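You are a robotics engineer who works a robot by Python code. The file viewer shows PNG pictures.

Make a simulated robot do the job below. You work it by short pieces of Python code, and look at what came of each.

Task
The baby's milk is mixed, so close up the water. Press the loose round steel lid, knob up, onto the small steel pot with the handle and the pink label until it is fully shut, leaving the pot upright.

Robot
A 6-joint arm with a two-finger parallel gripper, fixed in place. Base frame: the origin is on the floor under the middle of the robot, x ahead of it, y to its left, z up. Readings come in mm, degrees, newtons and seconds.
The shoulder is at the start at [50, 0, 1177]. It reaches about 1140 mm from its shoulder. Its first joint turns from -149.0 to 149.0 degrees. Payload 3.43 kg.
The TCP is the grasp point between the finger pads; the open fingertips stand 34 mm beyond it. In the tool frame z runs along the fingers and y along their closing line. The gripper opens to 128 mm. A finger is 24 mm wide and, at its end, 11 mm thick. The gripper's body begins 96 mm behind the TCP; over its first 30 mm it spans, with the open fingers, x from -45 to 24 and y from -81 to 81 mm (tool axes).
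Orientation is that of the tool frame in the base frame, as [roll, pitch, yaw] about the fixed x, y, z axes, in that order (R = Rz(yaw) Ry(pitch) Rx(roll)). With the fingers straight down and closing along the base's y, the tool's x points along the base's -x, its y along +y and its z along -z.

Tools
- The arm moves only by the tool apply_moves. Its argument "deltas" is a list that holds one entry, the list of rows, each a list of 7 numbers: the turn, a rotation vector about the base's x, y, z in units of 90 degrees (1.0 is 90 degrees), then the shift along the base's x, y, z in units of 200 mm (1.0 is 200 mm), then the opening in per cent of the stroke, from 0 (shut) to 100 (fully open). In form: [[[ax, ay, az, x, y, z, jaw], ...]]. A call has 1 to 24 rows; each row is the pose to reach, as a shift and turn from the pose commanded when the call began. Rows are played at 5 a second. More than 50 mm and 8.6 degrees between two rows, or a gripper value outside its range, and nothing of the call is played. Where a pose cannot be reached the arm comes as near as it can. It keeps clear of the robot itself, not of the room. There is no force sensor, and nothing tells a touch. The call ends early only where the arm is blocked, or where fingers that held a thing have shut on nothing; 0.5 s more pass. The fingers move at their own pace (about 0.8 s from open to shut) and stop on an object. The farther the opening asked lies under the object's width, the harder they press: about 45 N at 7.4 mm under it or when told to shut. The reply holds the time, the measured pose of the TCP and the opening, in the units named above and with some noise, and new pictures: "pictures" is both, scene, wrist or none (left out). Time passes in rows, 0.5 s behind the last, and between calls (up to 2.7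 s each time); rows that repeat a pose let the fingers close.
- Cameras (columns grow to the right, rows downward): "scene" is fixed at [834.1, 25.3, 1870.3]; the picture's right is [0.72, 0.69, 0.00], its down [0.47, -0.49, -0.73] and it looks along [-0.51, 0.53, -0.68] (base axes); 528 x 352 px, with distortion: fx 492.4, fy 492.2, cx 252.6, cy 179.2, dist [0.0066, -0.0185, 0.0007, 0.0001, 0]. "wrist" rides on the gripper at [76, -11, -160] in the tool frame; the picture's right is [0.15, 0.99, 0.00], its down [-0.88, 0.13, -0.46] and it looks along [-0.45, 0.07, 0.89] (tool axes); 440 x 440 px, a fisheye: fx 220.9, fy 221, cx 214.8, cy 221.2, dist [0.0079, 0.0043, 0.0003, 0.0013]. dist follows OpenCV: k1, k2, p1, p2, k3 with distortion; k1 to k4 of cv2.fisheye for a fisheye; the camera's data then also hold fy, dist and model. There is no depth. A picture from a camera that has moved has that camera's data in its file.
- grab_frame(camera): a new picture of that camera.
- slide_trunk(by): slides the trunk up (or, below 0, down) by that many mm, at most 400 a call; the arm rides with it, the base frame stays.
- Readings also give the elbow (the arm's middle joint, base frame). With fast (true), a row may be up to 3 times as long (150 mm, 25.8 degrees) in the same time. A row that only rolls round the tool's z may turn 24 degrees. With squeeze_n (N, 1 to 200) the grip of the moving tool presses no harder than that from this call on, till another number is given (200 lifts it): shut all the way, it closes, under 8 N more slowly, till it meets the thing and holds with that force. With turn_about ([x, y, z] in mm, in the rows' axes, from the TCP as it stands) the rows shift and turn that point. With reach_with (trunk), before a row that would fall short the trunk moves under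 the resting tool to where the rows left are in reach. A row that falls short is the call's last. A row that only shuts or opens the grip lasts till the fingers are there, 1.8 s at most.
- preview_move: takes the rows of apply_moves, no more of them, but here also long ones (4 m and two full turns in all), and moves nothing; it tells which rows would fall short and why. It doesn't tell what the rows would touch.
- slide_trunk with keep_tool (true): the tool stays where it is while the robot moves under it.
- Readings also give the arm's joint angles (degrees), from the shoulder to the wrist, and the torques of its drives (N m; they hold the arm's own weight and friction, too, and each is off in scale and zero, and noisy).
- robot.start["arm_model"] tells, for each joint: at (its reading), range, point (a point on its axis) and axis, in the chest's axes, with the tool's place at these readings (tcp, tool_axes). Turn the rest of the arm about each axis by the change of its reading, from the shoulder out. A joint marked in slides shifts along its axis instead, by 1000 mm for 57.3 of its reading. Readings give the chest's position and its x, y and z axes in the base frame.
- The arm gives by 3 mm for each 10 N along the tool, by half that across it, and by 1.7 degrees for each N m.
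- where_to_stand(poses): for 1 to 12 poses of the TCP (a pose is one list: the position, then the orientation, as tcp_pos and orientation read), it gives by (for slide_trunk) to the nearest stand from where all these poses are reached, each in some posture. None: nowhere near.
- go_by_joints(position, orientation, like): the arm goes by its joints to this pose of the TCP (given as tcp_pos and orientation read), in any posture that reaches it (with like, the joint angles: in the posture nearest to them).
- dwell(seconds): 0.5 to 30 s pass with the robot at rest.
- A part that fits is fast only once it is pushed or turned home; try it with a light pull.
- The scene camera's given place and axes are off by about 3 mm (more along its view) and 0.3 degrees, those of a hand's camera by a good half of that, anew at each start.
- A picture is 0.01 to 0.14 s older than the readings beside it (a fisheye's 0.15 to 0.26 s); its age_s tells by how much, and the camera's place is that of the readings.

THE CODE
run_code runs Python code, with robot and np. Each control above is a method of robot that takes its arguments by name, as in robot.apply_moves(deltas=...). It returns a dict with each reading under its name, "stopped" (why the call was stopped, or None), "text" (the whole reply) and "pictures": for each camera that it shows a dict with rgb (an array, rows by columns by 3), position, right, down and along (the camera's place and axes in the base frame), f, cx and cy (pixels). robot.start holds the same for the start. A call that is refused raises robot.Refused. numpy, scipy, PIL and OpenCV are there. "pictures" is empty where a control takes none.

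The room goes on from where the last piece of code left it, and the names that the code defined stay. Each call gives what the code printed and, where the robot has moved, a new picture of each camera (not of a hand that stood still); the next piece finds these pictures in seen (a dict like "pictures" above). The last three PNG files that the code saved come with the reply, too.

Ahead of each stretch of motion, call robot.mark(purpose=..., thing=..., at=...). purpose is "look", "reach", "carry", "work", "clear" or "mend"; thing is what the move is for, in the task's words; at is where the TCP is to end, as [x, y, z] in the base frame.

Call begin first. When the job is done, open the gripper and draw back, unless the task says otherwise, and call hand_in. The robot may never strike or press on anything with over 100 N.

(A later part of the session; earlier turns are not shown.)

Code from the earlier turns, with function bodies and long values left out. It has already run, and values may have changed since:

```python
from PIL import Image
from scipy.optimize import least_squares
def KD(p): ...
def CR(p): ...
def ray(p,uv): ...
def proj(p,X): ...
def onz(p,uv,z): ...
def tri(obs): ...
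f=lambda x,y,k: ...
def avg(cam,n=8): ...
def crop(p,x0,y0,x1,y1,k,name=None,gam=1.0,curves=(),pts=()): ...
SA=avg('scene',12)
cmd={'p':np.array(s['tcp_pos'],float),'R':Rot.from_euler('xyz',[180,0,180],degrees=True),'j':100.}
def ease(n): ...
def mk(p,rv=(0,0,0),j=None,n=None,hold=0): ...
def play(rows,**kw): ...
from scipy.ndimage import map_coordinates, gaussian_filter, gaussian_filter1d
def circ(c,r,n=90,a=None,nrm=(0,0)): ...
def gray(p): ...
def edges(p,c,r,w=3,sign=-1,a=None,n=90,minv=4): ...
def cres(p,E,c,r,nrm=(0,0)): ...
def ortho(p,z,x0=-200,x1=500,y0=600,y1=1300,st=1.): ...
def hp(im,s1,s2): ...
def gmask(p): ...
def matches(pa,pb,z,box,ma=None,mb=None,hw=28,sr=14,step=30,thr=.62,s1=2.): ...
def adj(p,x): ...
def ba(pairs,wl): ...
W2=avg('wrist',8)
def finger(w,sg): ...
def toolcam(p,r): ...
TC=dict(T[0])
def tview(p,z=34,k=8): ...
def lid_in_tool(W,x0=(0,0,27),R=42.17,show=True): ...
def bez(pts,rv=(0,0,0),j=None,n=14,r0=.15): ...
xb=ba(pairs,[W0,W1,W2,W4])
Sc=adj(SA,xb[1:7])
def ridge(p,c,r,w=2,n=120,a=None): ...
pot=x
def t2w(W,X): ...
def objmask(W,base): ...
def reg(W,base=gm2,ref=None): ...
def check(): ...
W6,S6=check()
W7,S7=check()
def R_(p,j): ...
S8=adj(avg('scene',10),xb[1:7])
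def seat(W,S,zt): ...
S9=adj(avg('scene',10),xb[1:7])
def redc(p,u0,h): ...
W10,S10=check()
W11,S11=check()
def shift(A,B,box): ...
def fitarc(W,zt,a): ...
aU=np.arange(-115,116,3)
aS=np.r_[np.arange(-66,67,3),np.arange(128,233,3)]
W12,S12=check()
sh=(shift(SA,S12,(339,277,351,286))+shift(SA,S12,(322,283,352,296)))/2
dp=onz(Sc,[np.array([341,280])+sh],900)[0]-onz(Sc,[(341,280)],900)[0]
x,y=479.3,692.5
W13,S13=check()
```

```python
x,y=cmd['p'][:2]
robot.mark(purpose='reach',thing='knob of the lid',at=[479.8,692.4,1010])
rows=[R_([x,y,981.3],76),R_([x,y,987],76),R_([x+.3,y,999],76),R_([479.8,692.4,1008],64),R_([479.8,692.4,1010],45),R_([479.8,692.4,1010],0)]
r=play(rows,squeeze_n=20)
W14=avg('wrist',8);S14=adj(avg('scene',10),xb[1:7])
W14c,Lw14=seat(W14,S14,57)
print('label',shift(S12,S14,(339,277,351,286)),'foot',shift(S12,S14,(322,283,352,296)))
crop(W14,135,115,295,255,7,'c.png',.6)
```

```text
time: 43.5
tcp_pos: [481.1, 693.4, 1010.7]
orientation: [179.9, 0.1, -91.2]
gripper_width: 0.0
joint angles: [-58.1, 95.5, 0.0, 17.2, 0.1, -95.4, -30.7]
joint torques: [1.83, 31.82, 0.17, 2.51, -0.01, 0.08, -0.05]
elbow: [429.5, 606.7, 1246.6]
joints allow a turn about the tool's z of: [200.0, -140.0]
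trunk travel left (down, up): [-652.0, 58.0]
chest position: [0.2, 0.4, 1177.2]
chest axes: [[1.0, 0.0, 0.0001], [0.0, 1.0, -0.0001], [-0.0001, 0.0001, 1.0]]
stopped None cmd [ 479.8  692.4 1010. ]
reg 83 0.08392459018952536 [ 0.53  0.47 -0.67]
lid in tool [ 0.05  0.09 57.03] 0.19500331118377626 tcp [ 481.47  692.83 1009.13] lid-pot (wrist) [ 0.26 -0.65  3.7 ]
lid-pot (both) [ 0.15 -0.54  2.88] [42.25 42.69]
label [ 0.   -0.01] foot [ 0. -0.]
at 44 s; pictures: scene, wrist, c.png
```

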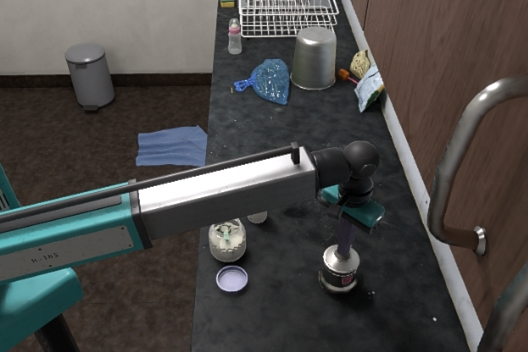

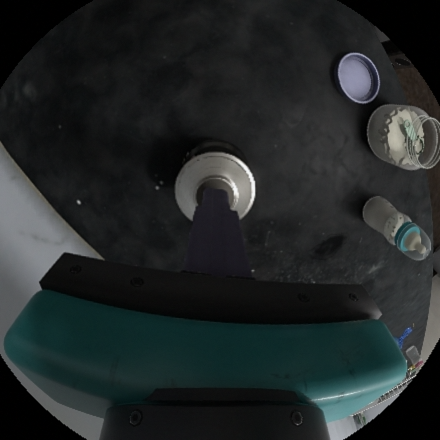

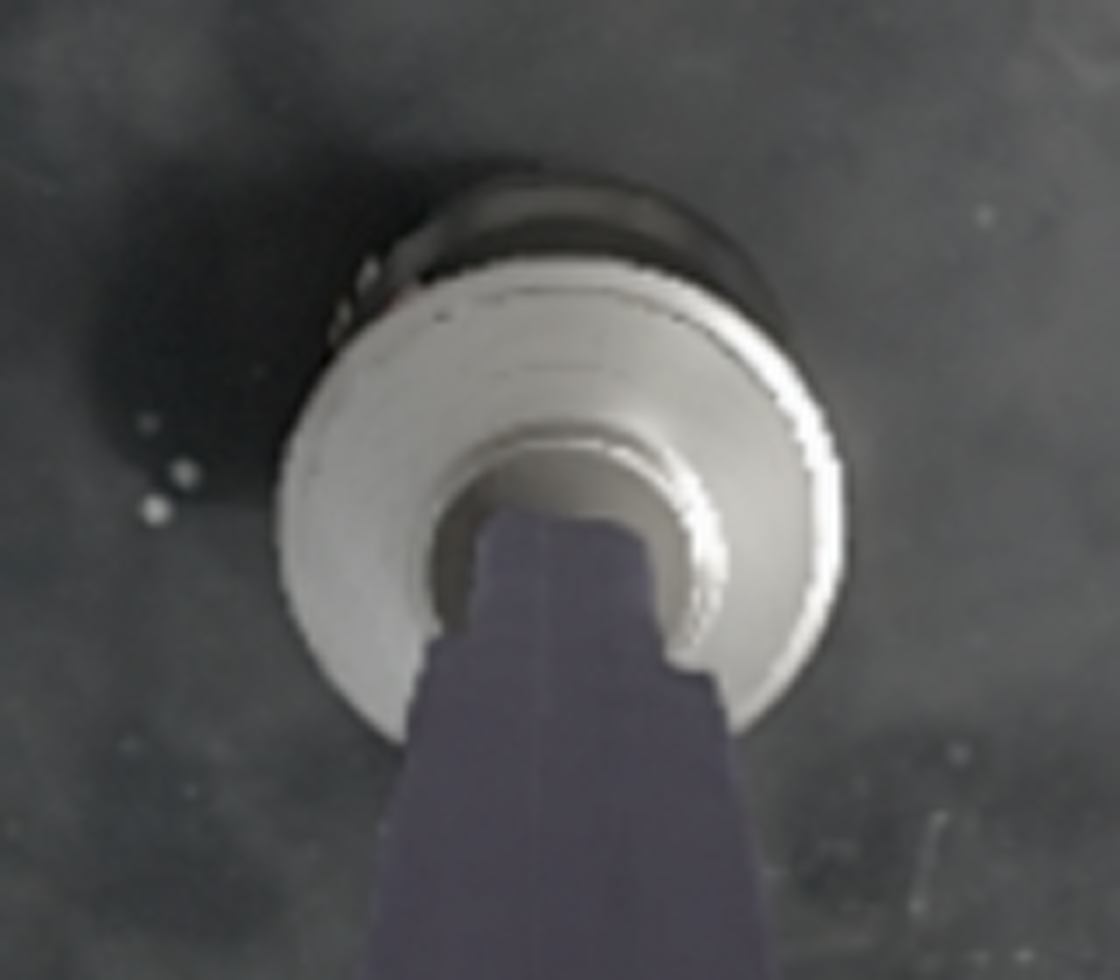

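```python
robot.mark(purpose='work',thing='round steel lid',at=[479.5,692.3,998])
r=play(mk([479.5,692.3,983],n=8,hold=1))
W15=avg('wrist',8);S15=adj(avg('scene',10),xb[1:7])
W15c,Lw15=seat(W15,S15,48)
print('label',shift(S12,S15,(339,277,351,286)),'foot',shift(S12,S15,(322,283,352,296)),'edge',shift(S14,S15,(328,266,348,274)))
crop(W15,135,115,295,255,7,'c.png',.6)
Image.fromarray(np.hstack([crop(S,314,236,368,300,13,None,.7) for S in (S14,S15)])).save('a.png')
```

```text
time: 45.7
tcp_pos: [481.5, 692.7, 1001.1]
orientation: [-179.7, 0.4, -91.1]
gripper_width: 0.0
joint angles: [-58.1, 94.7, 0.0, 17.2, 0.0, -94.4, -30.7]
joint torques: [1.29, -6.92, 0.34, -4.2, 0.11, -0.72, -0.07]
elbow: [427.4, 611.2, 1236.3]
joints allow a turn about the tool's z of: [200.0, -140.0]
trunk travel left (down, up): [-652.0, 58.0]
chest position: [-2.6, -0.2, 1176.4]
chest axes: [[1.0, 0.0, 0.0017], [0.0, 1.0, 0.002], [-0.0017, -0.002, 1.0]]
stopped None cmd [479.5 692.3 983. ]
reg 83 0.08731730150572048 [ 0.48 -0.   -0.09]
lid in tool [-0.23  0.67 47.1 ] 0.27774120439156025 tcp [481.77 692.23 999.59] lid-pot (wrist) [ 0.22 -0.81  4.09]
lid-pot (both) [ 0.12 -0.61  2.95] [42.31 42.72]
label [-0.06  0.03] foot [-0.06  0.01] edge [0.07 0.05]
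at 46 s; pictures: scene, wrist, c.png, a.png
```

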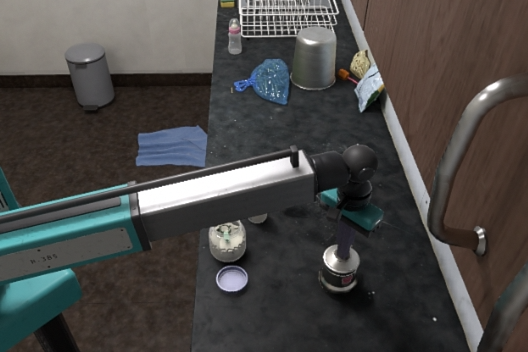

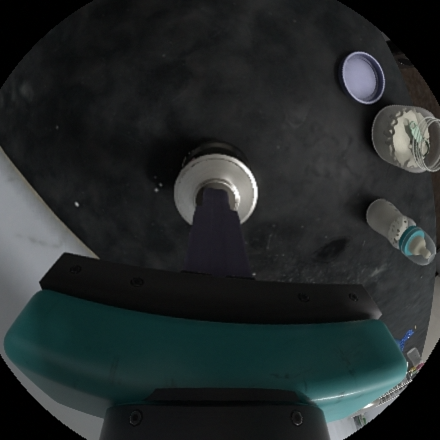

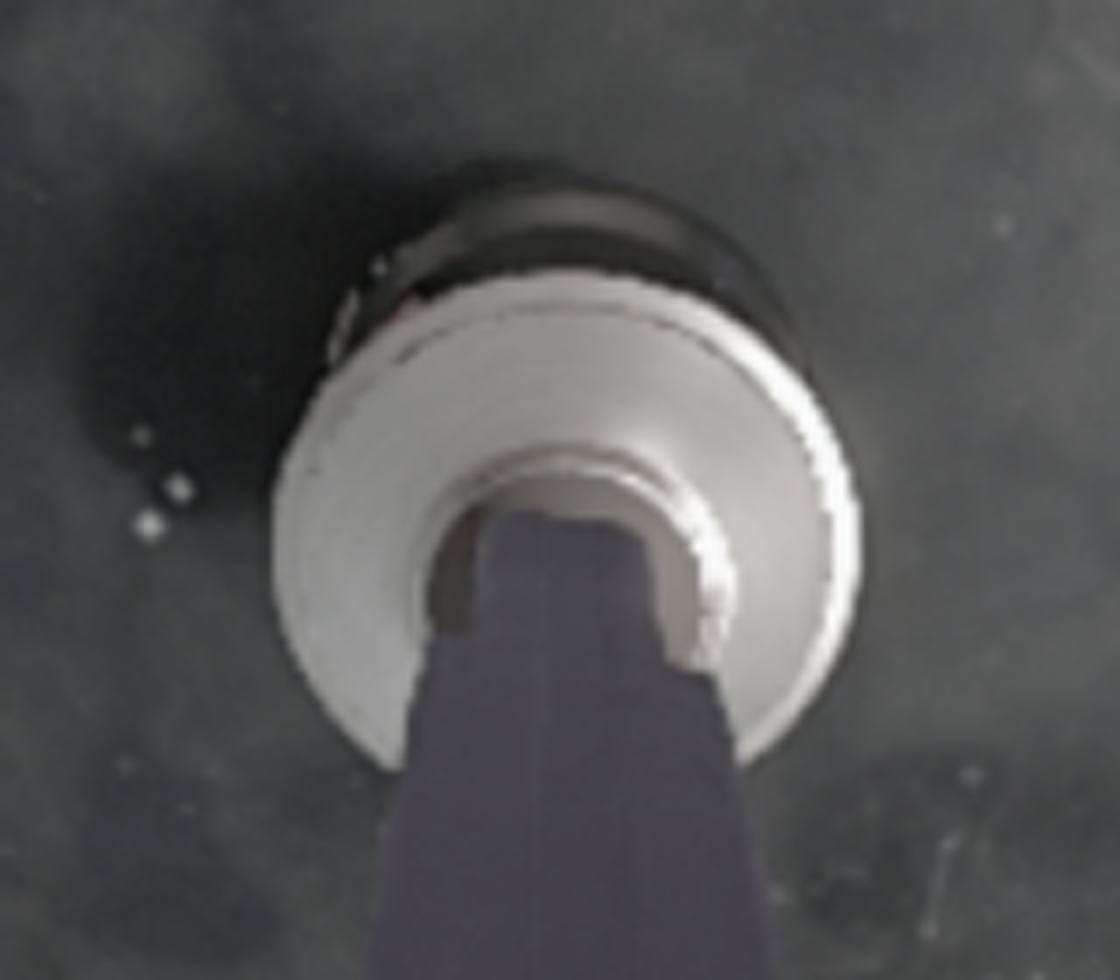

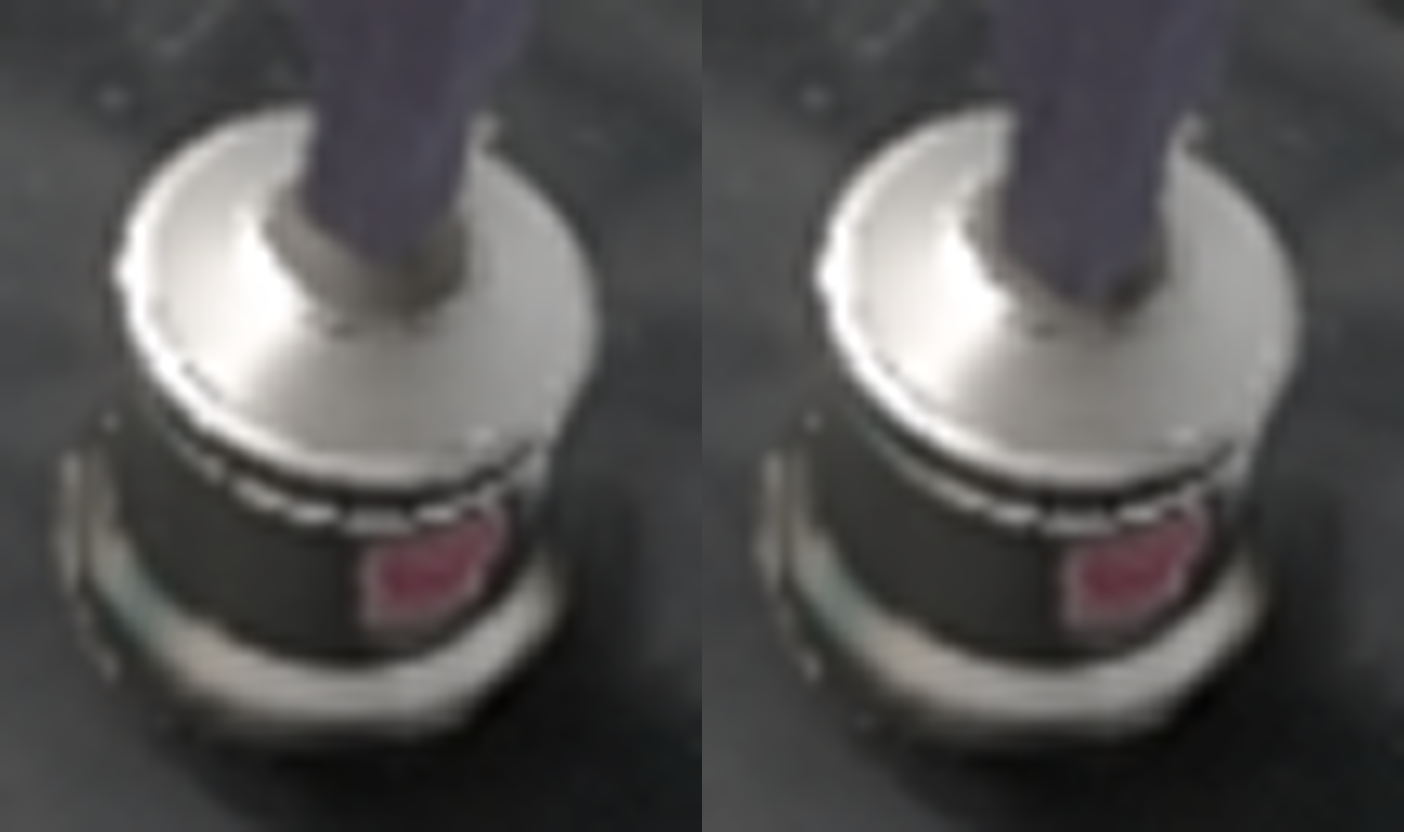

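```python
x,y=479.1,692.3
robot.mark(purpose='reach',thing='rim of the lid',at=[x,y,982.5])
rows=[R_([x,y,992],0),R_([x,y,1003],0),R_([x,y,1006],25),R_([x,y,1006],52),R_([x,y,1002],76),R_([x,y,994],76),R_([x,y,986],76),R_([x,y,982.5],76),R_([x,y,982.5],0),R_([x,y,982.5],0)]
r=play(rows,squeeze_n=15)
def check2():
    W=avg('wrist',8);S=adj(avg('scene',8),xb[1:7]);L=fitarc(W,28,aS);Wc=reg(W);Lw=t2w(Wc,L)
    print('>> lid in tool',L,'tcp',t2w(Wc,[0,0,0]),'lid-pot0',Lw-pot[:3],'dot',redc(S,proj(S,Lw+[0,0,15])[0],3))
    print('>> label',shift(S12,S,(339,277,351,286)),'foot',shift(S12,S,(322,283,352,296)));return Wc,S
W16,S16=check2()
robot.mark(purpose='work',thing='round steel lid',at=[x,y,985])
r=play(mk([x,y,985],n=3))
W17,S17=check2()
Image.fromarray(np.hstack([crop(S,314,236,368,300,13,None,.7) for S in (S16,S17)])).save('a.png')
```

```text
time: 49.7
tcp_pos: [481.0, 693.6, 982.4]
orientation: [-179.9, -0.1, -91.2]
gripper_width: 83.0
joint angles: [-58.2, 93.6, 0.0, 17.1, -0.1, -93.8, -30.6]
joint torques: [1.41, 31.9, 0.46, 1.78, 0.04, -0.04, -0.02]
elbow: [428.1, 610.5, 1219.9]
joints allow a turn about the tool's z of: [200.0, -140.0]
trunk travel left (down, up): [-652.0, 58.0]
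chest position: [0.2, 0.1, 1177.7]
chest axes: [[1.0, 0.0, 0.0001], [0.0, 1.0, 0.0], [-0.0001, 0.0, 1.0]]
stopped None cmd [479.1 692.3 982.5]
reg 85 0.10220384587036335 [ 0.93 -0.57 -0.54]
>> lid in tool [-0.61 -0.7  28.76] tcp [480.94 692.14 981.37] lid-pot0 [ 0.55 -0.84  4.2 ] dot [341.72 253.88]
>> label [-0.19  0.11] foot [0.01 0.03]
time: 50.4
tcp_pos: [479.6, 694.5, 984.8]
orientation: [-179.9, -0.1, -91.2]
gripper_width: 83.0
joint angles: [-58.2, 93.7, 0.0, 17.1, -0.1, -93.9, -30.6]
joint torques: [2.03, 32.89, 0.51, 1.77, -0.02, -0.14, -0.15]
elbow: [426.0, 607.8, 1225.4]
joints allow a turn about the tool's z of: [200.0, -140.0]
trunk travel left (down, up): [-652.0, 58.0]
chest position: [0.1, 0.1, 1177.6]
chest axes: [[1.0, 0.0, 0.0002], [0.0, 1.0, 0.0], [-0.0002, 0.0, 1.0]]
stopped None cmd [479.1 692.3 985. ]
reg 85 0.09480087078772215 [ 0.39 -0.04 -1.12]
>> lid in tool [-0.58 -0.7  28.72] tcp [480.66 692.41 983.74] lid-pot0 [ 0.27 -0.62  6.61] dot [341.89 253.07]
>> label [-0.06  0.05] foot [0.01 0.03]
at 51 s; pictures: scene, wrist, a.png
```

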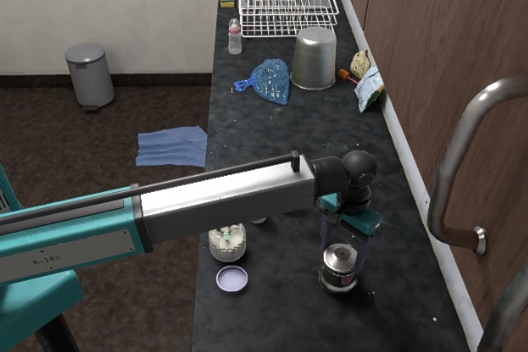

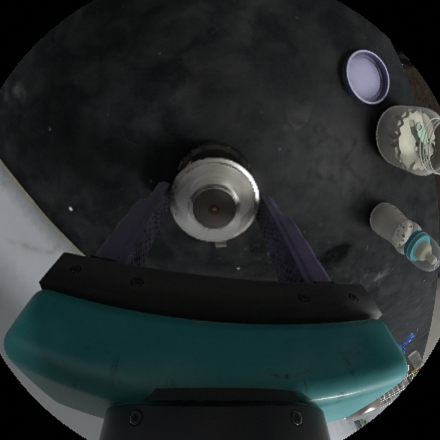

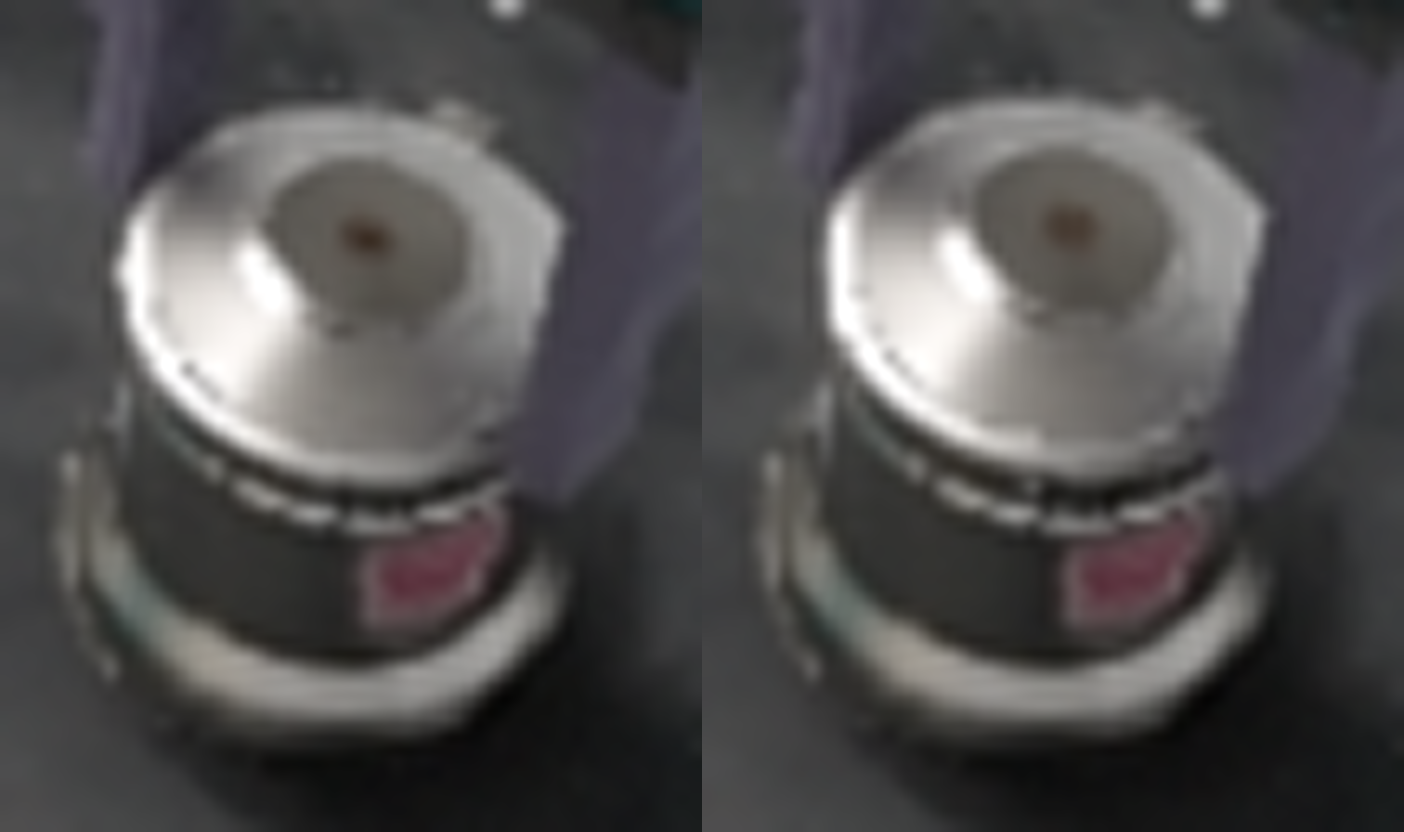

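```python
x,y=479.1,691.9
robot.mark(purpose='mend',thing='round steel lid',at=[x,y,980])
rows=[R_([x,y,z],0) for z in (992,1006,1018,1022,1016,1004,994,988,984.5,982,980,979)]
r=play(rows,squeeze_n=30)
W18,S18=check2()
robot.mark(purpose='work',thing='round steel lid',at=[x,y,979])
r=play(mk([x,y,976],n=3))
W19,S19=check2()
```

```text
time: 54.1
tcp_pos: [480.2, 692.9, 982.4]
orientation: [-179.8, 0.0, -91.2]
gripper_width: 82.7
joint angles: [-58.2, 93.5, 0.0, 17.1, -0.1, -93.7, -30.6]
joint torques: [1.78, 24.95, 0.5, 0.4, 0.04, 0.04, -0.08]
elbow: [426.6, 610.2, 1223.1]
joints allow a turn about the tool's z of: [200.0, -140.0]
trunk travel left (down, up): [-652.0, 58.0]
chest position: [-0.1, -0.2, 1177.7]
chest axes: [[1.0, 0.0, 0.0004], [0.0, 1.0, 0.0003], [-0.0004, -0.0003, 1.0]]
stopped None cmd [479.1 691.9 979. ]
reg 84 0.0826366502138427 [ 0.4  -0.71  0.04]
>> lid in tool [-0.65 -0.66 28.87] tcp [480.89 692.3  980.29] lid-pot0 [ 0.47 -0.62  3.01] dot [341.73 254.14]
>> label [-0.15  0.15] foot [-0.05  0.08]
time: 55.6
tcp_pos: [480.8, 692.9, 981.1]
orientation: [180.0, 0.1, -91.2]
gripper_width: 82.7
joint angles: [-58.1, 93.5, 0.0, 17.1, 0.0, -93.5, -30.7]
joint torques: [2.79, 19.3, -0.02, -0.72, -0.41, -0.14, -0.06]
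elbow: [430.0, 606.0, 1222.6]
joints allow a turn about the tool's z of: [200.0, -140.0]
trunk travel left (down, up): [-652.0, 58.0]
chest position: [-0.8, 0.1, 1176.8]
chest axes: [[1.0, 0.0, 0.0006], [0.0, 1.0, 0.0004], [-0.0006, -0.0004, 1.0]]
stopped None cmd [479.1 691.9 976. ]
reg 84 0.08733882696204631 [ 0.8  -1.57  0.06]
>> lid in tool [-0.73 -0.62 29.17] tcp [480.88 692.13 980.19] lid-pot0 [ 0.41 -0.61  2.62] dot [341.8  254.15]
>> label [-0.14  0.17] foot [-0.03  0.08]
at 56 s; pictures: scene, wrist
```

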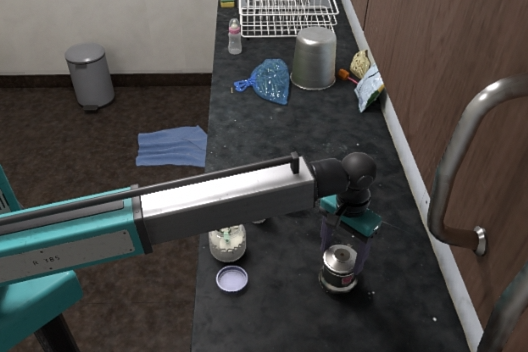

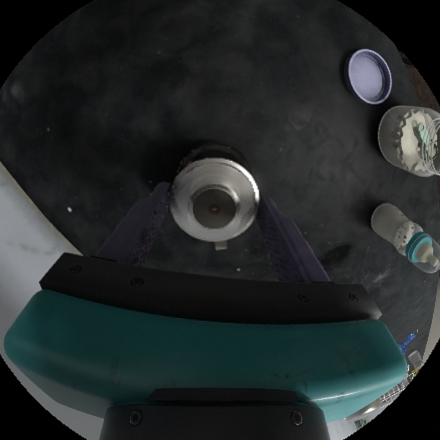

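```python
x,y=cmd['p'][:2]
robot.mark(purpose='clear',thing='round steel lid',at=[float(x),float(y),979])
r=play([R_([x,y,979],0),R_([x,y,979],76)])
W20,S20=check2()
crop(W20,135,125,295,255,8,'c.png',.6)
Image.fromarray(np.hstack([crop(S,314,236,368,300,9,None,.7) for S in (S16,S19,S20)])).save('a.png')
```

```text
time: 57.1
tcp_pos: [479.4, 692.2, 978.1]
orientation: [180.0, 0.2, -91.2]
gripper_width: 97.7
joint angles: [-58.1, 93.4, 0.0, 16.9, 0.0, -93.3, -30.7]
joint torques: [1.57, 32.49, 0.49, 1.16, 0.03, 0.03, -0.1]
elbow: [425.9, 606.5, 1218.2]
joints allow a turn about the tool's z of: [200.0, -140.0]
trunk travel left (down, up): [-652.0, 58.0]
chest position: [-0.3, 0.6, 1176.6]
chest axes: [[1.0, 0.0, 0.0002], [0.0, 1.0, 0.0], [-0.0002, 0.0, 1.0]]
stopped None cmd [479.1 691.9 979. ]
reg 84 0.07940646104952265 [ 0.58 -0.45 -1.24]
>> lid in tool [-1.73 -0.87 27.  ] tcp [480.54 690.99 978.19] lid-pot0 [ 0.37 -0.75  2.78] dot [341.73 254.22]
>> label [-0.16  0.16] foot [-0.04  0.08]
at 58 s; pictures: scene, wrist, c.png, a.png
```

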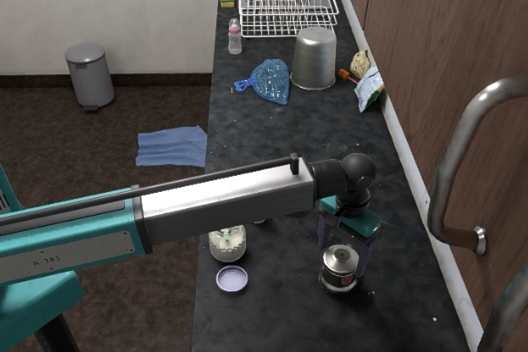

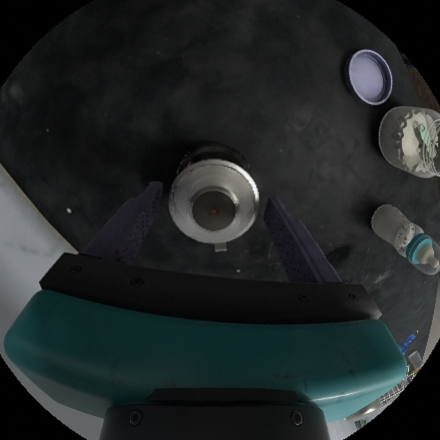

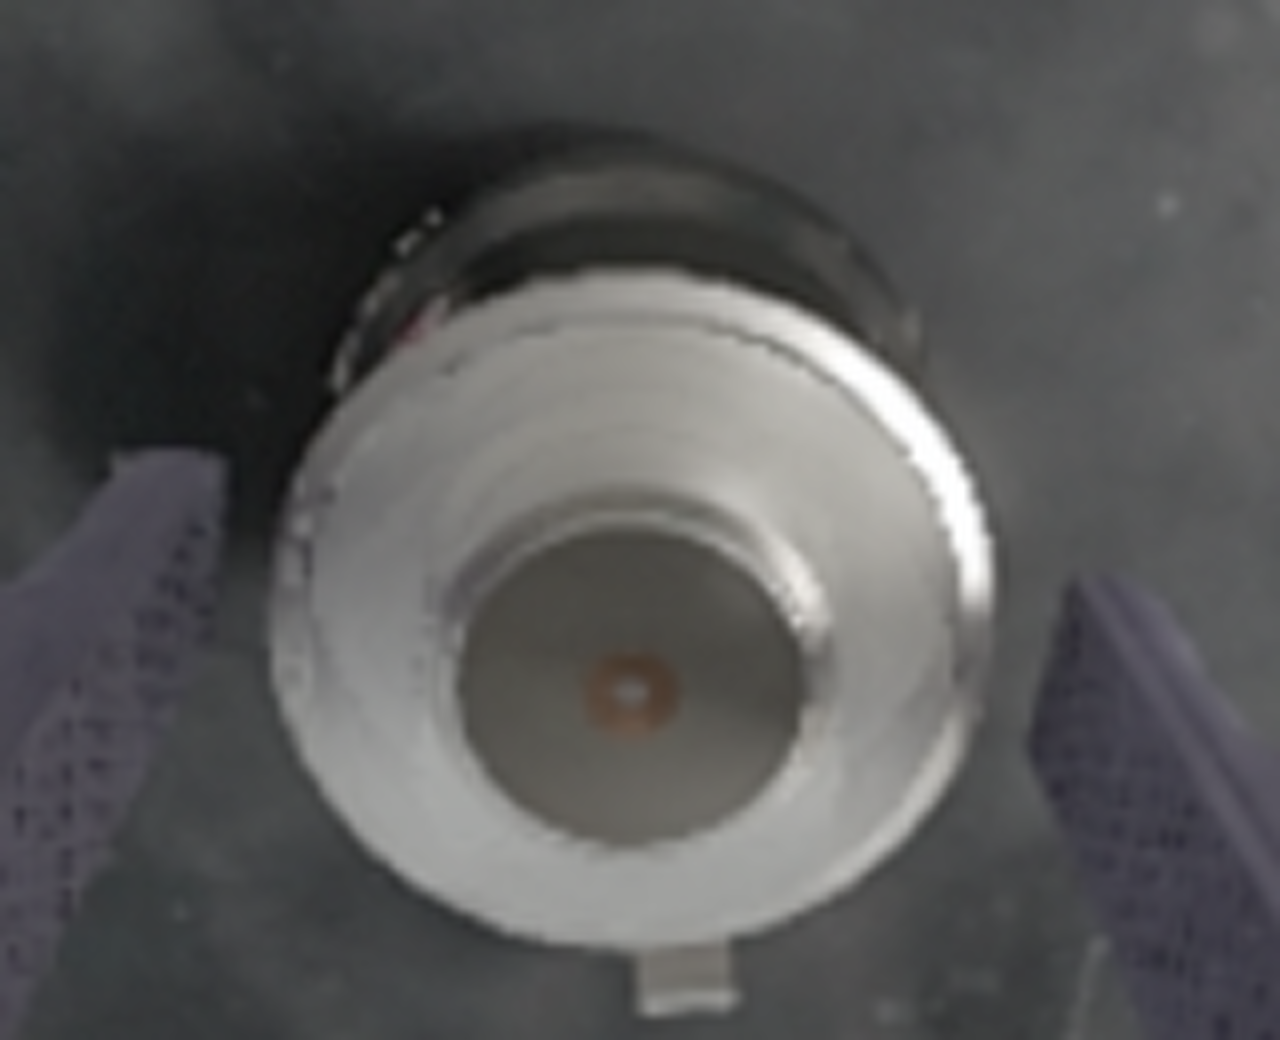

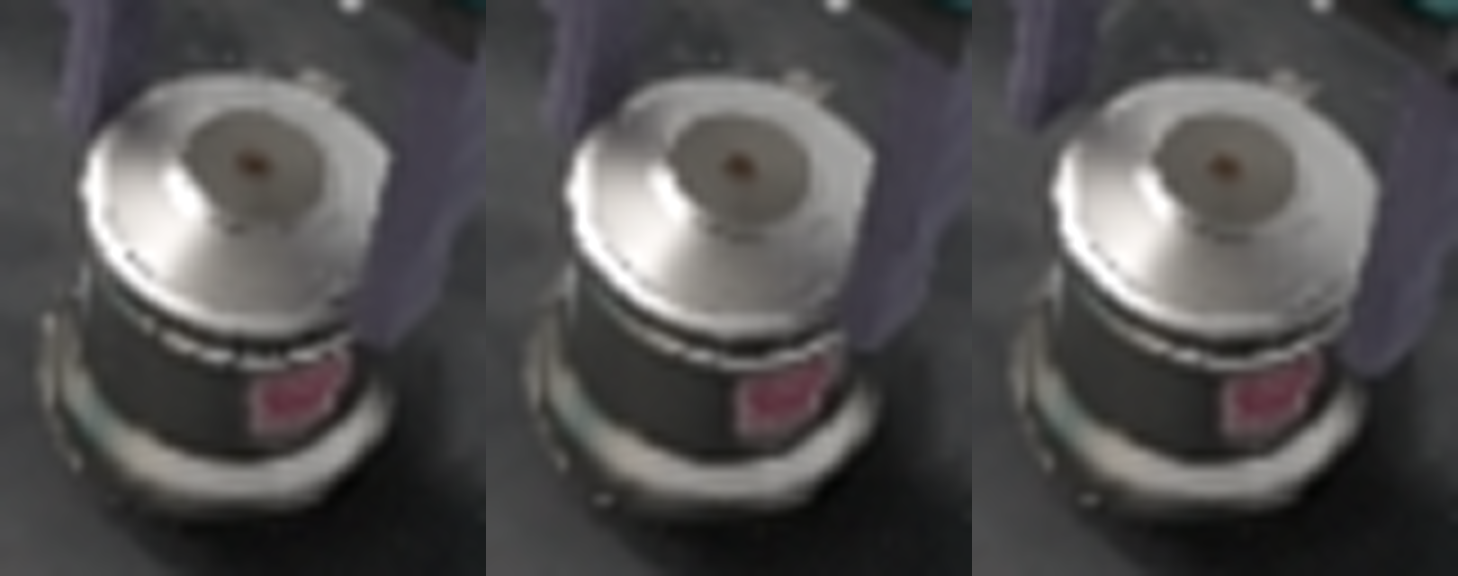

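```python
x,y=cmd['p'][:2]
robot.mark(purpose='reach',thing='knob of the lid',at=[479.4,692.4,1009])
rows=[R_([x,y,985],76),R_([x,y,998],76),R_([479.4,692.4,1007],68),R_([479.4,692.4,1009],48),R_([479.4,692.4,1009],0)]
r=play(rows,squeeze_n=200)
W21=avg('wrist',8);S21=adj(avg('scene',10),xb[1:7])
W21c,Lw21=seat(W21,S21,57)
print('label',shift(S12,S21,(339,277,351,286)),'foot',shift(S12,S21,(322,283,352,296)),'edge',shift(S14,S21,(328,266,348,274)))
robot.mark(purpose='work',thing='round steel lid',at=[479.6,692.7,998])
r=play(mk([479.6,692.7,988.5],n=7,hold=1))
W22=avg('wrist',8);S22=adj(avg('scene',10),xb[1:7])
W22c,Lw22=seat(W22,S22,48)
print('label',shift(S12,S22,(339,277,351,286)),'foot',shift(S12,S22,(322,283,352,296)),'edge',shift(S14,S22,(328,266,348,274)))
Image.fromarray(np.hstack([crop(S,314,236,368,300,9,None,.7) for S in (S15,S21,S22)])).save('a.png')
```

```text
time: 59.5
tcp_pos: [480.7, 693.4, 1007.8]
orientation: [180.0, 0.1, -91.2]
gripper_width: 0.0
joint angles: [-58.1, 95.5, 0.0, 17.1, 0.0, -95.4, -30.7]
joint torques: [1.99, 31.69, 0.51, 3.2, 0.03, 0.03, -0.11]
elbow: [429.8, 607.4, 1246.7]
joints allow a turn about the tool's z of: [200.0, -140.0]
trunk travel left (down, up): [-652.0, 58.0]
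chest position: [0.1, 0.2, 1176.7]
chest axes: [[1.0, 0.0, 0.0001], [0.0, 1.0, -0.0001], [-0.0001, 0.0001, 1.0]]
stopped None cmd [ 479.4  692.4 1009. ]
reg 83 0.09088241635205918 [ 0.4  -1.36 -0.36]
lid in tool [-0.68  0.01 57.05] 0.19648585356172 tcp [ 481.31  692.03 1008.15] lid-pot (wrist) [ 0.26 -0.76  2.69]
lid-pot (both) [ 0.2  -0.73  2.27] [42.2  42.57]
label [-0.13  0.16] foot [-0.03  0.08] edge [-0.04  0.16]
time: 61.3
tcp_pos: [480.9, 692.7, 1000.4]
orientation: [-179.8, 0.2, -91.2]
gripper_width: 0.0
joint angles: [-58.1, 94.7, 0.0, 17.1, 0.0, -94.5, -30.7]
joint torques: [1.63, 8.76, 0.09, -1.74, 0.1, -0.4, -0.11]
elbow: [426.8, 608.0, 1237.5]
joints allow a turn about the tool's z of: [200.0, -140.0]
trunk travel left (down, up): [-652.0, 58.0]
chest position: [-0.7, -1.6, 1177.6]
chest axes: [[1.0, 0.0, 0.001], [0.0, 1.0, 0.0012], [-0.001, -0.0012, 1.0]]
stopped None cmd [479.6 692.7 988.5]
reg 82 0.08625681059132262 [ 0.12 -0.17 -0.98]
lid in tool [-0.73 -0.09 47.11] 0.2353376154845146 tcp [481.14 691.94 998.47] lid-pot (wrist) [ 0.32 -0.71  2.95]
lid-pot (both) [ 0.22 -0.66  2.18] [42.22 42.61]
label [-0.16  0.17] foot [-0.05  0.09] edge [0.01 0.23]
at 62 s; pictures: scene, wrist, a.png
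```

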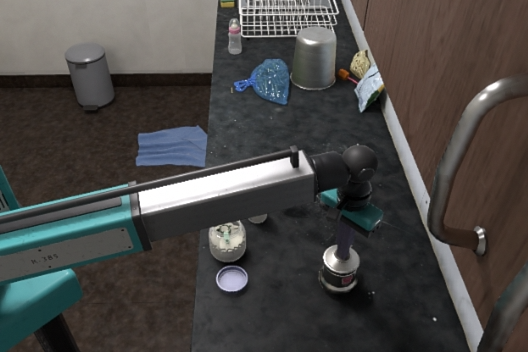

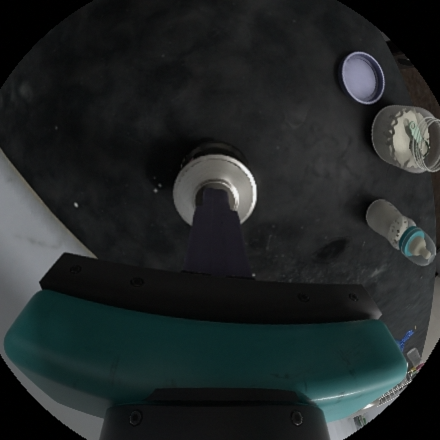

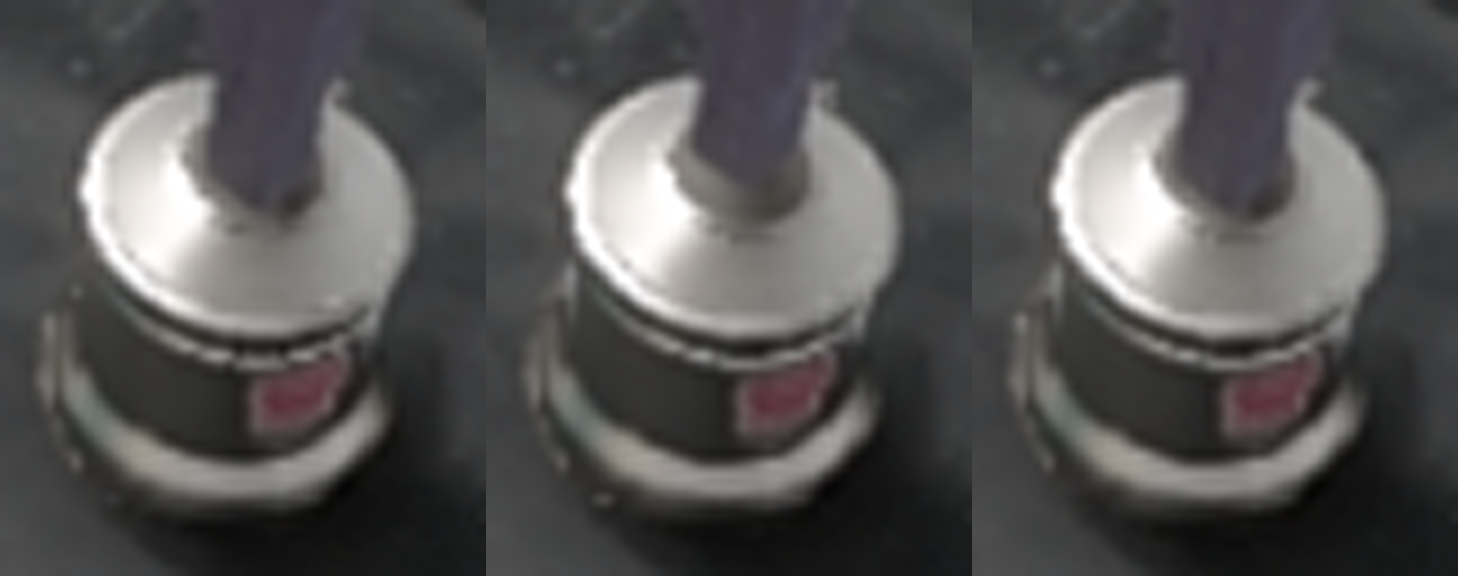

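```python
r=play(mk([479.8,693.0,981.8],n=4))
W23=avg('wrist',8);S23=adj(avg('scene',10),xb[1:7])
W23c,Lw23=seat(W23,S23,48)
print('label',shift(S12,S23,(339,277,351,286)),'foot',shift(S12,S23,(322,283,352,296)),'edge',shift(S14,S23,(328,266,348,274)))
Image.fromarray(np.hstack([crop(S,314,236,368,300,9,None,.7) for S in (S15,S22,S23)])).save('a.png')
```

```text
time: 62.6
tcp_pos: [480.8, 692.7, 1000.4]
orientation: [-179.7, 0.2, -91.2]
gripper_width: 0.0
joint angles: [-58.1, 94.6, 0.0, 17.2, -0.1, -94.5, -30.7]
joint torques: [0.57, -6.86, 0.77, -0.9, 0.44, 0.24, -0.07]
elbow: [430.3, 610.3, 1233.0]
joints allow a turn about the tool's z of: [200.0, -140.0]
trunk travel left (down, up): [-652.0, 58.0]
chest position: [-1.8, -3.0, 1177.3]
chest axes: [[1.0, 0.0, 0.0016], [0.0, 1.0, 0.0022], [-0.0016, -0.0022, 1.0]]
stopped None cmd [479.8 693.  981.8]
reg 83 0.08508306567244972 [ 0.38  0.03 -0.82]
lid in tool [-0.75 -0.08 47.16] 0.1984143395412702 tcp [481.2  692.01 998.46] lid-pot (wrist) [ 0.39 -0.66  2.89]
lid-pot (both) [ 0.29 -0.75  2.42] [42.14 42.6 ]
label [-0.29  0.24] foot [-0.06  0.09] edge [0.02 0.22]
at 63 s; pictures: scene, wrist, a.png
```

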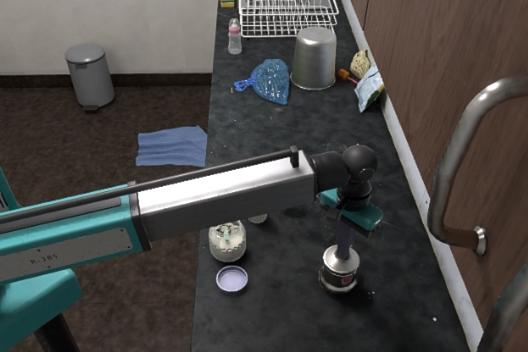

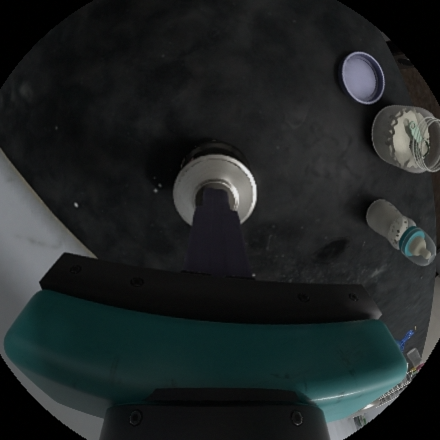

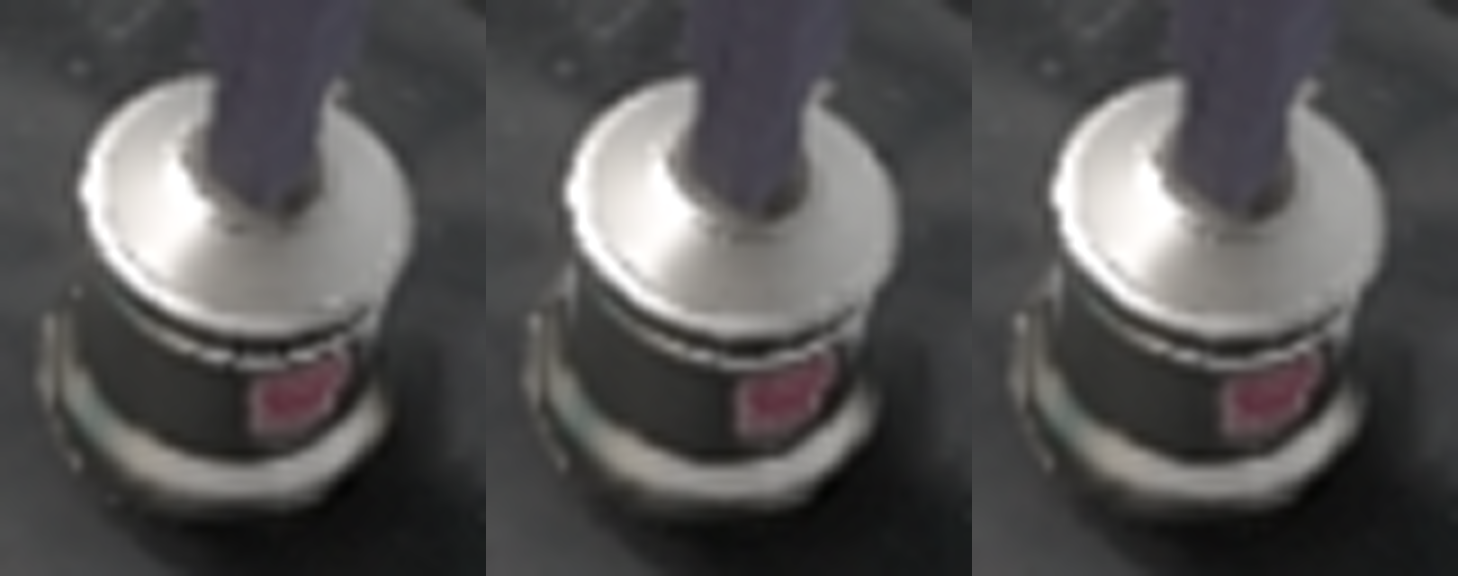

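```python
x,y=479.1,692.6
robot.mark(purpose='reach',thing='rim of the lid',at=[x,y,981.3])
rows=[R_([479.5,692.7,991],0),R_([x,y,1002],0),R_([x,y,1005],25),R_([x,y,1005],52),R_([x,y,1001],76),R_([x,y,993],76),R_([x,y,985],76),R_([x,y,981.3],76),R_([x,y,981.3],0),R_([x,y,981.3],0)]
r=play(rows,squeeze_n=10)
W24,S24=check2()
robot.mark(purpose='work',thing='round steel lid',at=[x,y,982.8])
r=play(mk([x,y,982.8],n=3))
W25,S25=check2()
Image.fromarray(np.hstack([crop(S,314,236,368,300,13,None,.7) for S in (S24,S25)])).save('a.png')
```

```text
time: 66.8
tcp_pos: [480.5, 693.2, 981.6]
orientation: [179.9, 0.0, -91.2]
gripper_width: 83.4
joint angles: [-58.1, 93.5, 0.0, 17.0, 0.3, -93.5, -30.7]
joint torques: [1.46, 31.32, 0.59, 1.66, 0.02, -0.16, -0.13]
elbow: [429.5, 607.8, 1221.9]
joints allow a turn about the tool's z of: [200.0, -140.0]
trunk travel left (down, up): [-652.0, 58.0]
chest position: [-0.8, 1.1, 1177.5]
chest axes: [[1.0, 0.0, 0.0001], [0.0, 1.0, -0.0001], [-0.0001, 0.0001, 1.0]]
stopped None cmd [479.1 692.6 981.3]
reg 84 0.08387722511464801 [ 1.65 -0.02 -0.21]
>> lid in tool [-0.26 -0.63 28.76] tcp [480.98 692.5  979.97] lid-pot0 [ 0.38 -0.67  2.8 ] dot [341.63 254.08]
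>> label [-0.3   0.22] foot [-0.05  0.08]
time: 67.6
tcp_pos: [479.4, 694.1, 981.4]
orientation: [179.9, 0.0, -91.2]
gripper_width: 83.4
joint angles: [-58.1, 93.6, 0.0, 17.0, 0.3, -93.6, -30.7]
joint torques: [1.79, 31.05, -0.05, 2.02, 0.0, 0.06, 0.02]
elbow: [424.8, 606.9, 1223.8]
joints allow a turn about the tool's z of: [200.0, -140.0]
trunk travel left (down, up): [-652.0, 58.0]
chest position: [-0.9, 1.0, 1177.5]
chest axes: [[1.0, 0.0, 0.0002], [0.0, 1.0, 0.0], [-0.0002, 0.0, 1.0]]
stopped None cmd [479.1 692.6 982.8]
reg 84 0.08371882421329957 [ 2.78 -0.12 -0.02]
>> lid in tool [-0.23 -0.63 28.71] tcp [480.72 692.59 981.1 ] lid-pot0 [ 0.14 -0.63  3.98] dot [341.69 253.83]
>> label [-0.16  0.15] foot [-0.05  0.08]
at 68 s; pictures: scene, wrist, a.png
```

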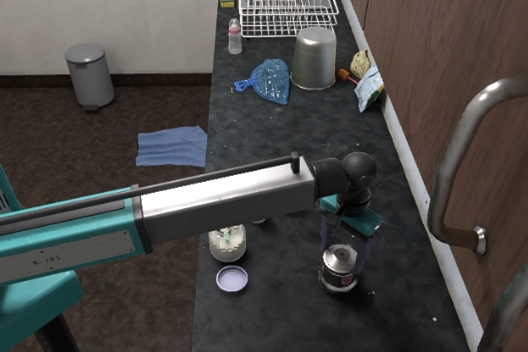

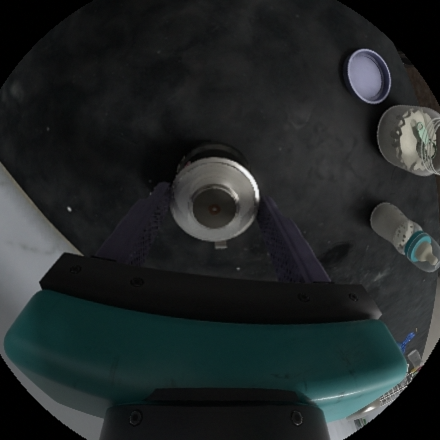

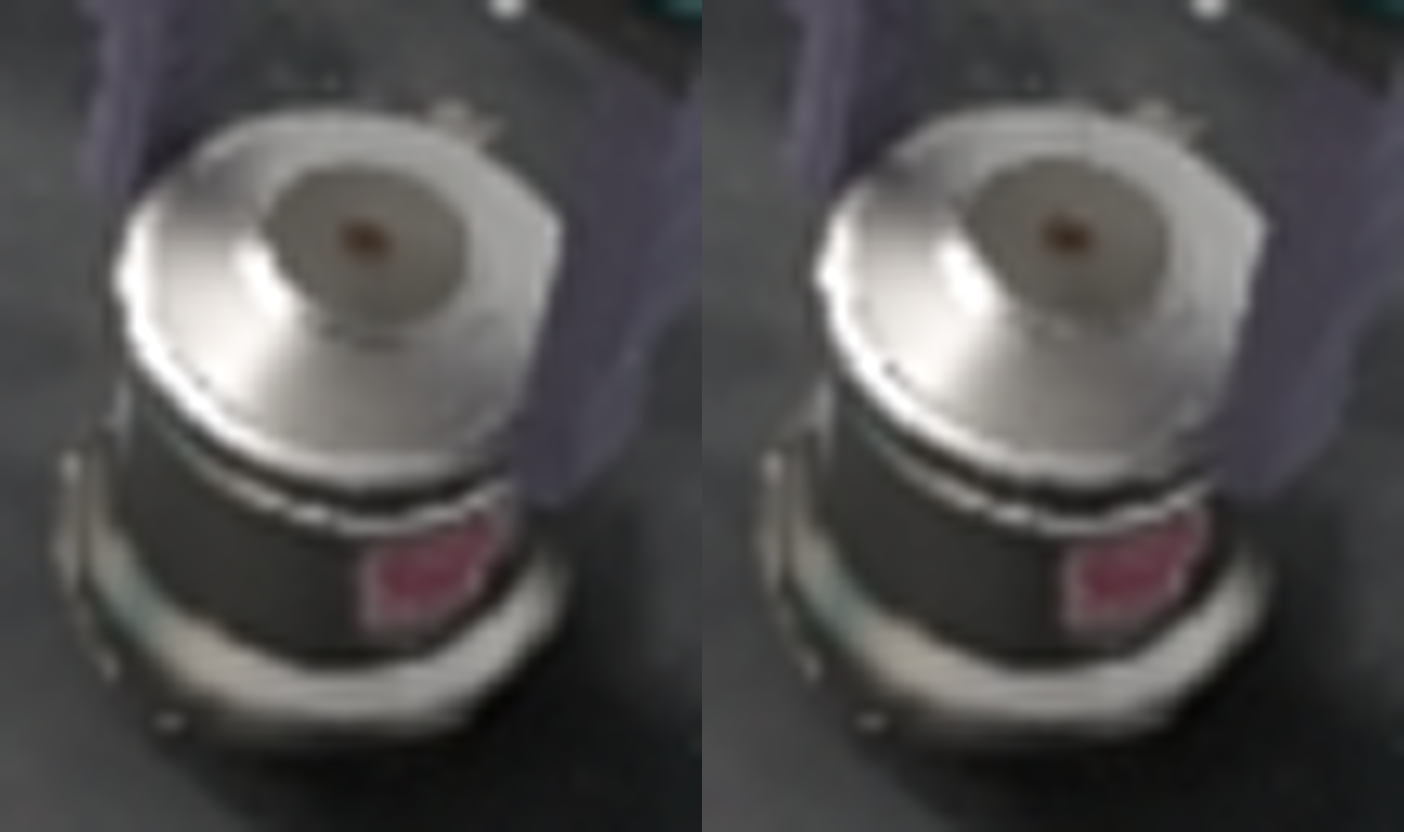

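```python
x,y=479.1,692.1
robot.mark(purpose='mend',thing='round steel lid',at=[x,y,980])
rows=[R_([x,y,z],0) for z in (991,1006,1018,1022,1016,1004,994,988,984.5,982,980,978,976.3,975.5)]
r=play(rows,squeeze_n=30)
W26,S26=check2()
```

```text
time: 71.0
tcp_pos: [480.2, 691.9, 980.9]
orientation: [179.8, 0.3, -91.1]
gripper_width: 82.3
joint angles: [-58.0, 93.4, 0.0, 17.0, 0.3, -93.3, -30.8]
joint torques: [1.4, 20.11, 0.06, 0.69, -0.01, -0.07, -0.03]
elbow: [427.9, 610.8, 1219.3]
joints allow a turn about the tool's z of: [200.0, -140.0]
trunk travel left (down, up): [-652.0, 58.0]
chest position: [-0.4, -0.6, 1176.5]
chest axes: [[1.0, 0.0, 0.0005], [0.0, 1.0, 0.0005], [-0.0005, -0.0005, 1.0]]
stopped None cmd [479.1 692.1 975.5]
reg 84 0.08068423584724371 [ 0.71 -0.59 -0.75]
>> lid in tool [-0.31 -0.64 28.97] tcp [480.99 692.3  979.89] lid-pot0 [ 0.45 -0.75  2.52] dot [341.73 254.19]
>> label [-0.3   0.28] foot [-0.01  0.13]
at 72 s; pictures: scene, wrist
```

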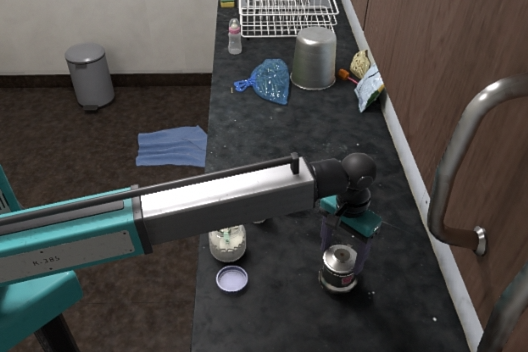

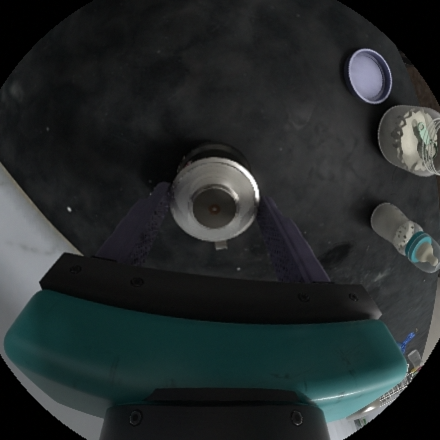

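```python
x,y=cmd['p'][:2]
robot.mark(purpose='clear',thing='round steel lid',at=[450,650,1110])
r=play([R_([x,y,978.5],0),R_([x,y,978.5],76),R_([x,y,985],82),R_([x,y,998],88),R_([x,y,1009],94)])
W27=avg('wrist',8);S27=adj(avg('scene',10),xb[1:7])
W27c,Lw27=seat(W27,S27,57)
print('std arcs',t2w(W27c,fitarc(W27,57,aS))-pot[:3],'dot',redc(S27,(342,254),3),'foot',shift(S12,S27,(322,283,352,296)))
```

```text
time: 73.3
tcp_pos: [481.2, 691.9, 1008.1]
orientation: [-180.0, 0.0, -91.2]
gripper_width: 120.5
joint angles: [-58.1, 95.5, 0.0, 17.1, 0.0, -95.5, -30.7]
joint torques: [1.32, 32.15, 0.34, 3.11, 0.01, -0.11, -0.09]
elbow: [426.0, 609.4, 1247.8]
joints allow a turn about the tool's z of: [200.0, -140.0]
trunk travel left (down, up): [-652.0, 58.0]
chest position: [-0.4, -0.2, 1175.9]
chest axes: [[1.0, 0.0, 0.0001], [0.0, 1.0, 0.0], [-0.0001, 0.0, 1.0]]
stopped None cmd [ 479.1  692.1 1009. ]
reg 83 0.08836292340055252 [ 0.55 -0.64  0.57]
lid in tool [-0.61 -1.08 56.45] 0.2252154830000136 tcp [ 480.42  692.03 1007.91] lid-pot (wrist) [ 0.39 -0.95  3.05]
lid-pot (both) [ 0.28 -0.86  2.28] [42.23 42.54]
std arcs [ 0.36 -0.97  2.99] dot [341.7  254.14] foot [-0.02  0.13]
at 74 s; pictures: scene, wrist
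```

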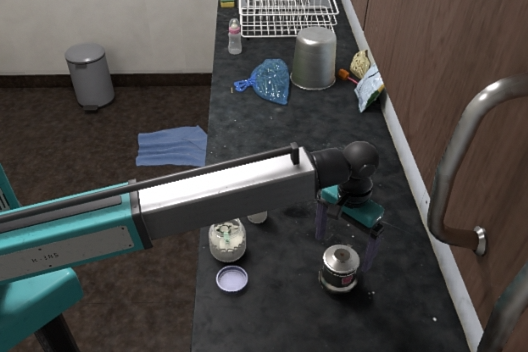

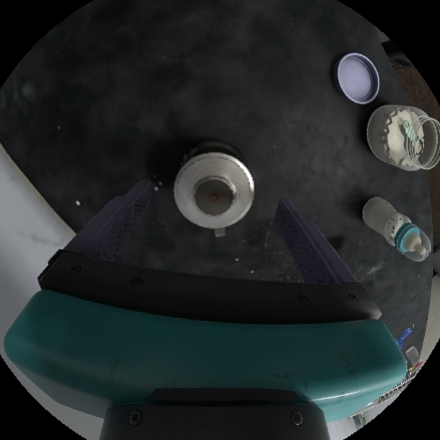

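```python
robot.mark(purpose='clear',thing='round steel lid',at=[450,650,1110])
r=play(bez([[479,692,1070],[450,650,1110]],j=100,n=6))
S28=adj(avg('scene',12),xb[1:7]);W28=avg('wrist',6)
print('dot',redc(S28,(342,254),3),'lid',shift(S27,S28,(331,247,353,272)),'foot',shift(S27,S28,(322,283,352,296)))
for nm,bx in (('cap',(214,264,250,295)),('jar',(210,240,246,263))): print(nm,shift(SA,S28,bx))
Image.fromarray(np.hstack([crop(S,314,236,368,300,12,None,.7) for S in (SA,S28)])).save('a.png')
```

```text
time: 75.3
tcp_pos: [450.7, 648.3, 1107.9]
orientation: [-180.0, 0.1, -91.2]
gripper_width: 125.6
joint angles: [-58.3, 103.1, 0.0, 15.0, 0.0, -103.0, -30.5]
joint torques: [2.17, 30.3, 0.71, 7.94, -0.08, -0.18, -0.18]
elbow: [398.7, 565.5, 1333.0]
joints allow a turn about the tool's z of: [20.0, -140.0]
trunk travel left (down, up): [-652.0, 58.0]
chest position: [-0.4, -0.1, 1175.9]
chest axes: [[1.0, 0.0, 0.0002], [0.0, 1.0, -0.0001], [-0.0002, 0.0001, 1.0]]
stopped None cmd [ 450.  650. 1110.]
dot [341.69 254.11] lid [ 0.29 -0.13] foot [0.01 0.  ]
cap [-0.   -0.02]
jar [-0.05 -0.07]
at 75 s; pictures: scene, wrist, a.png
```

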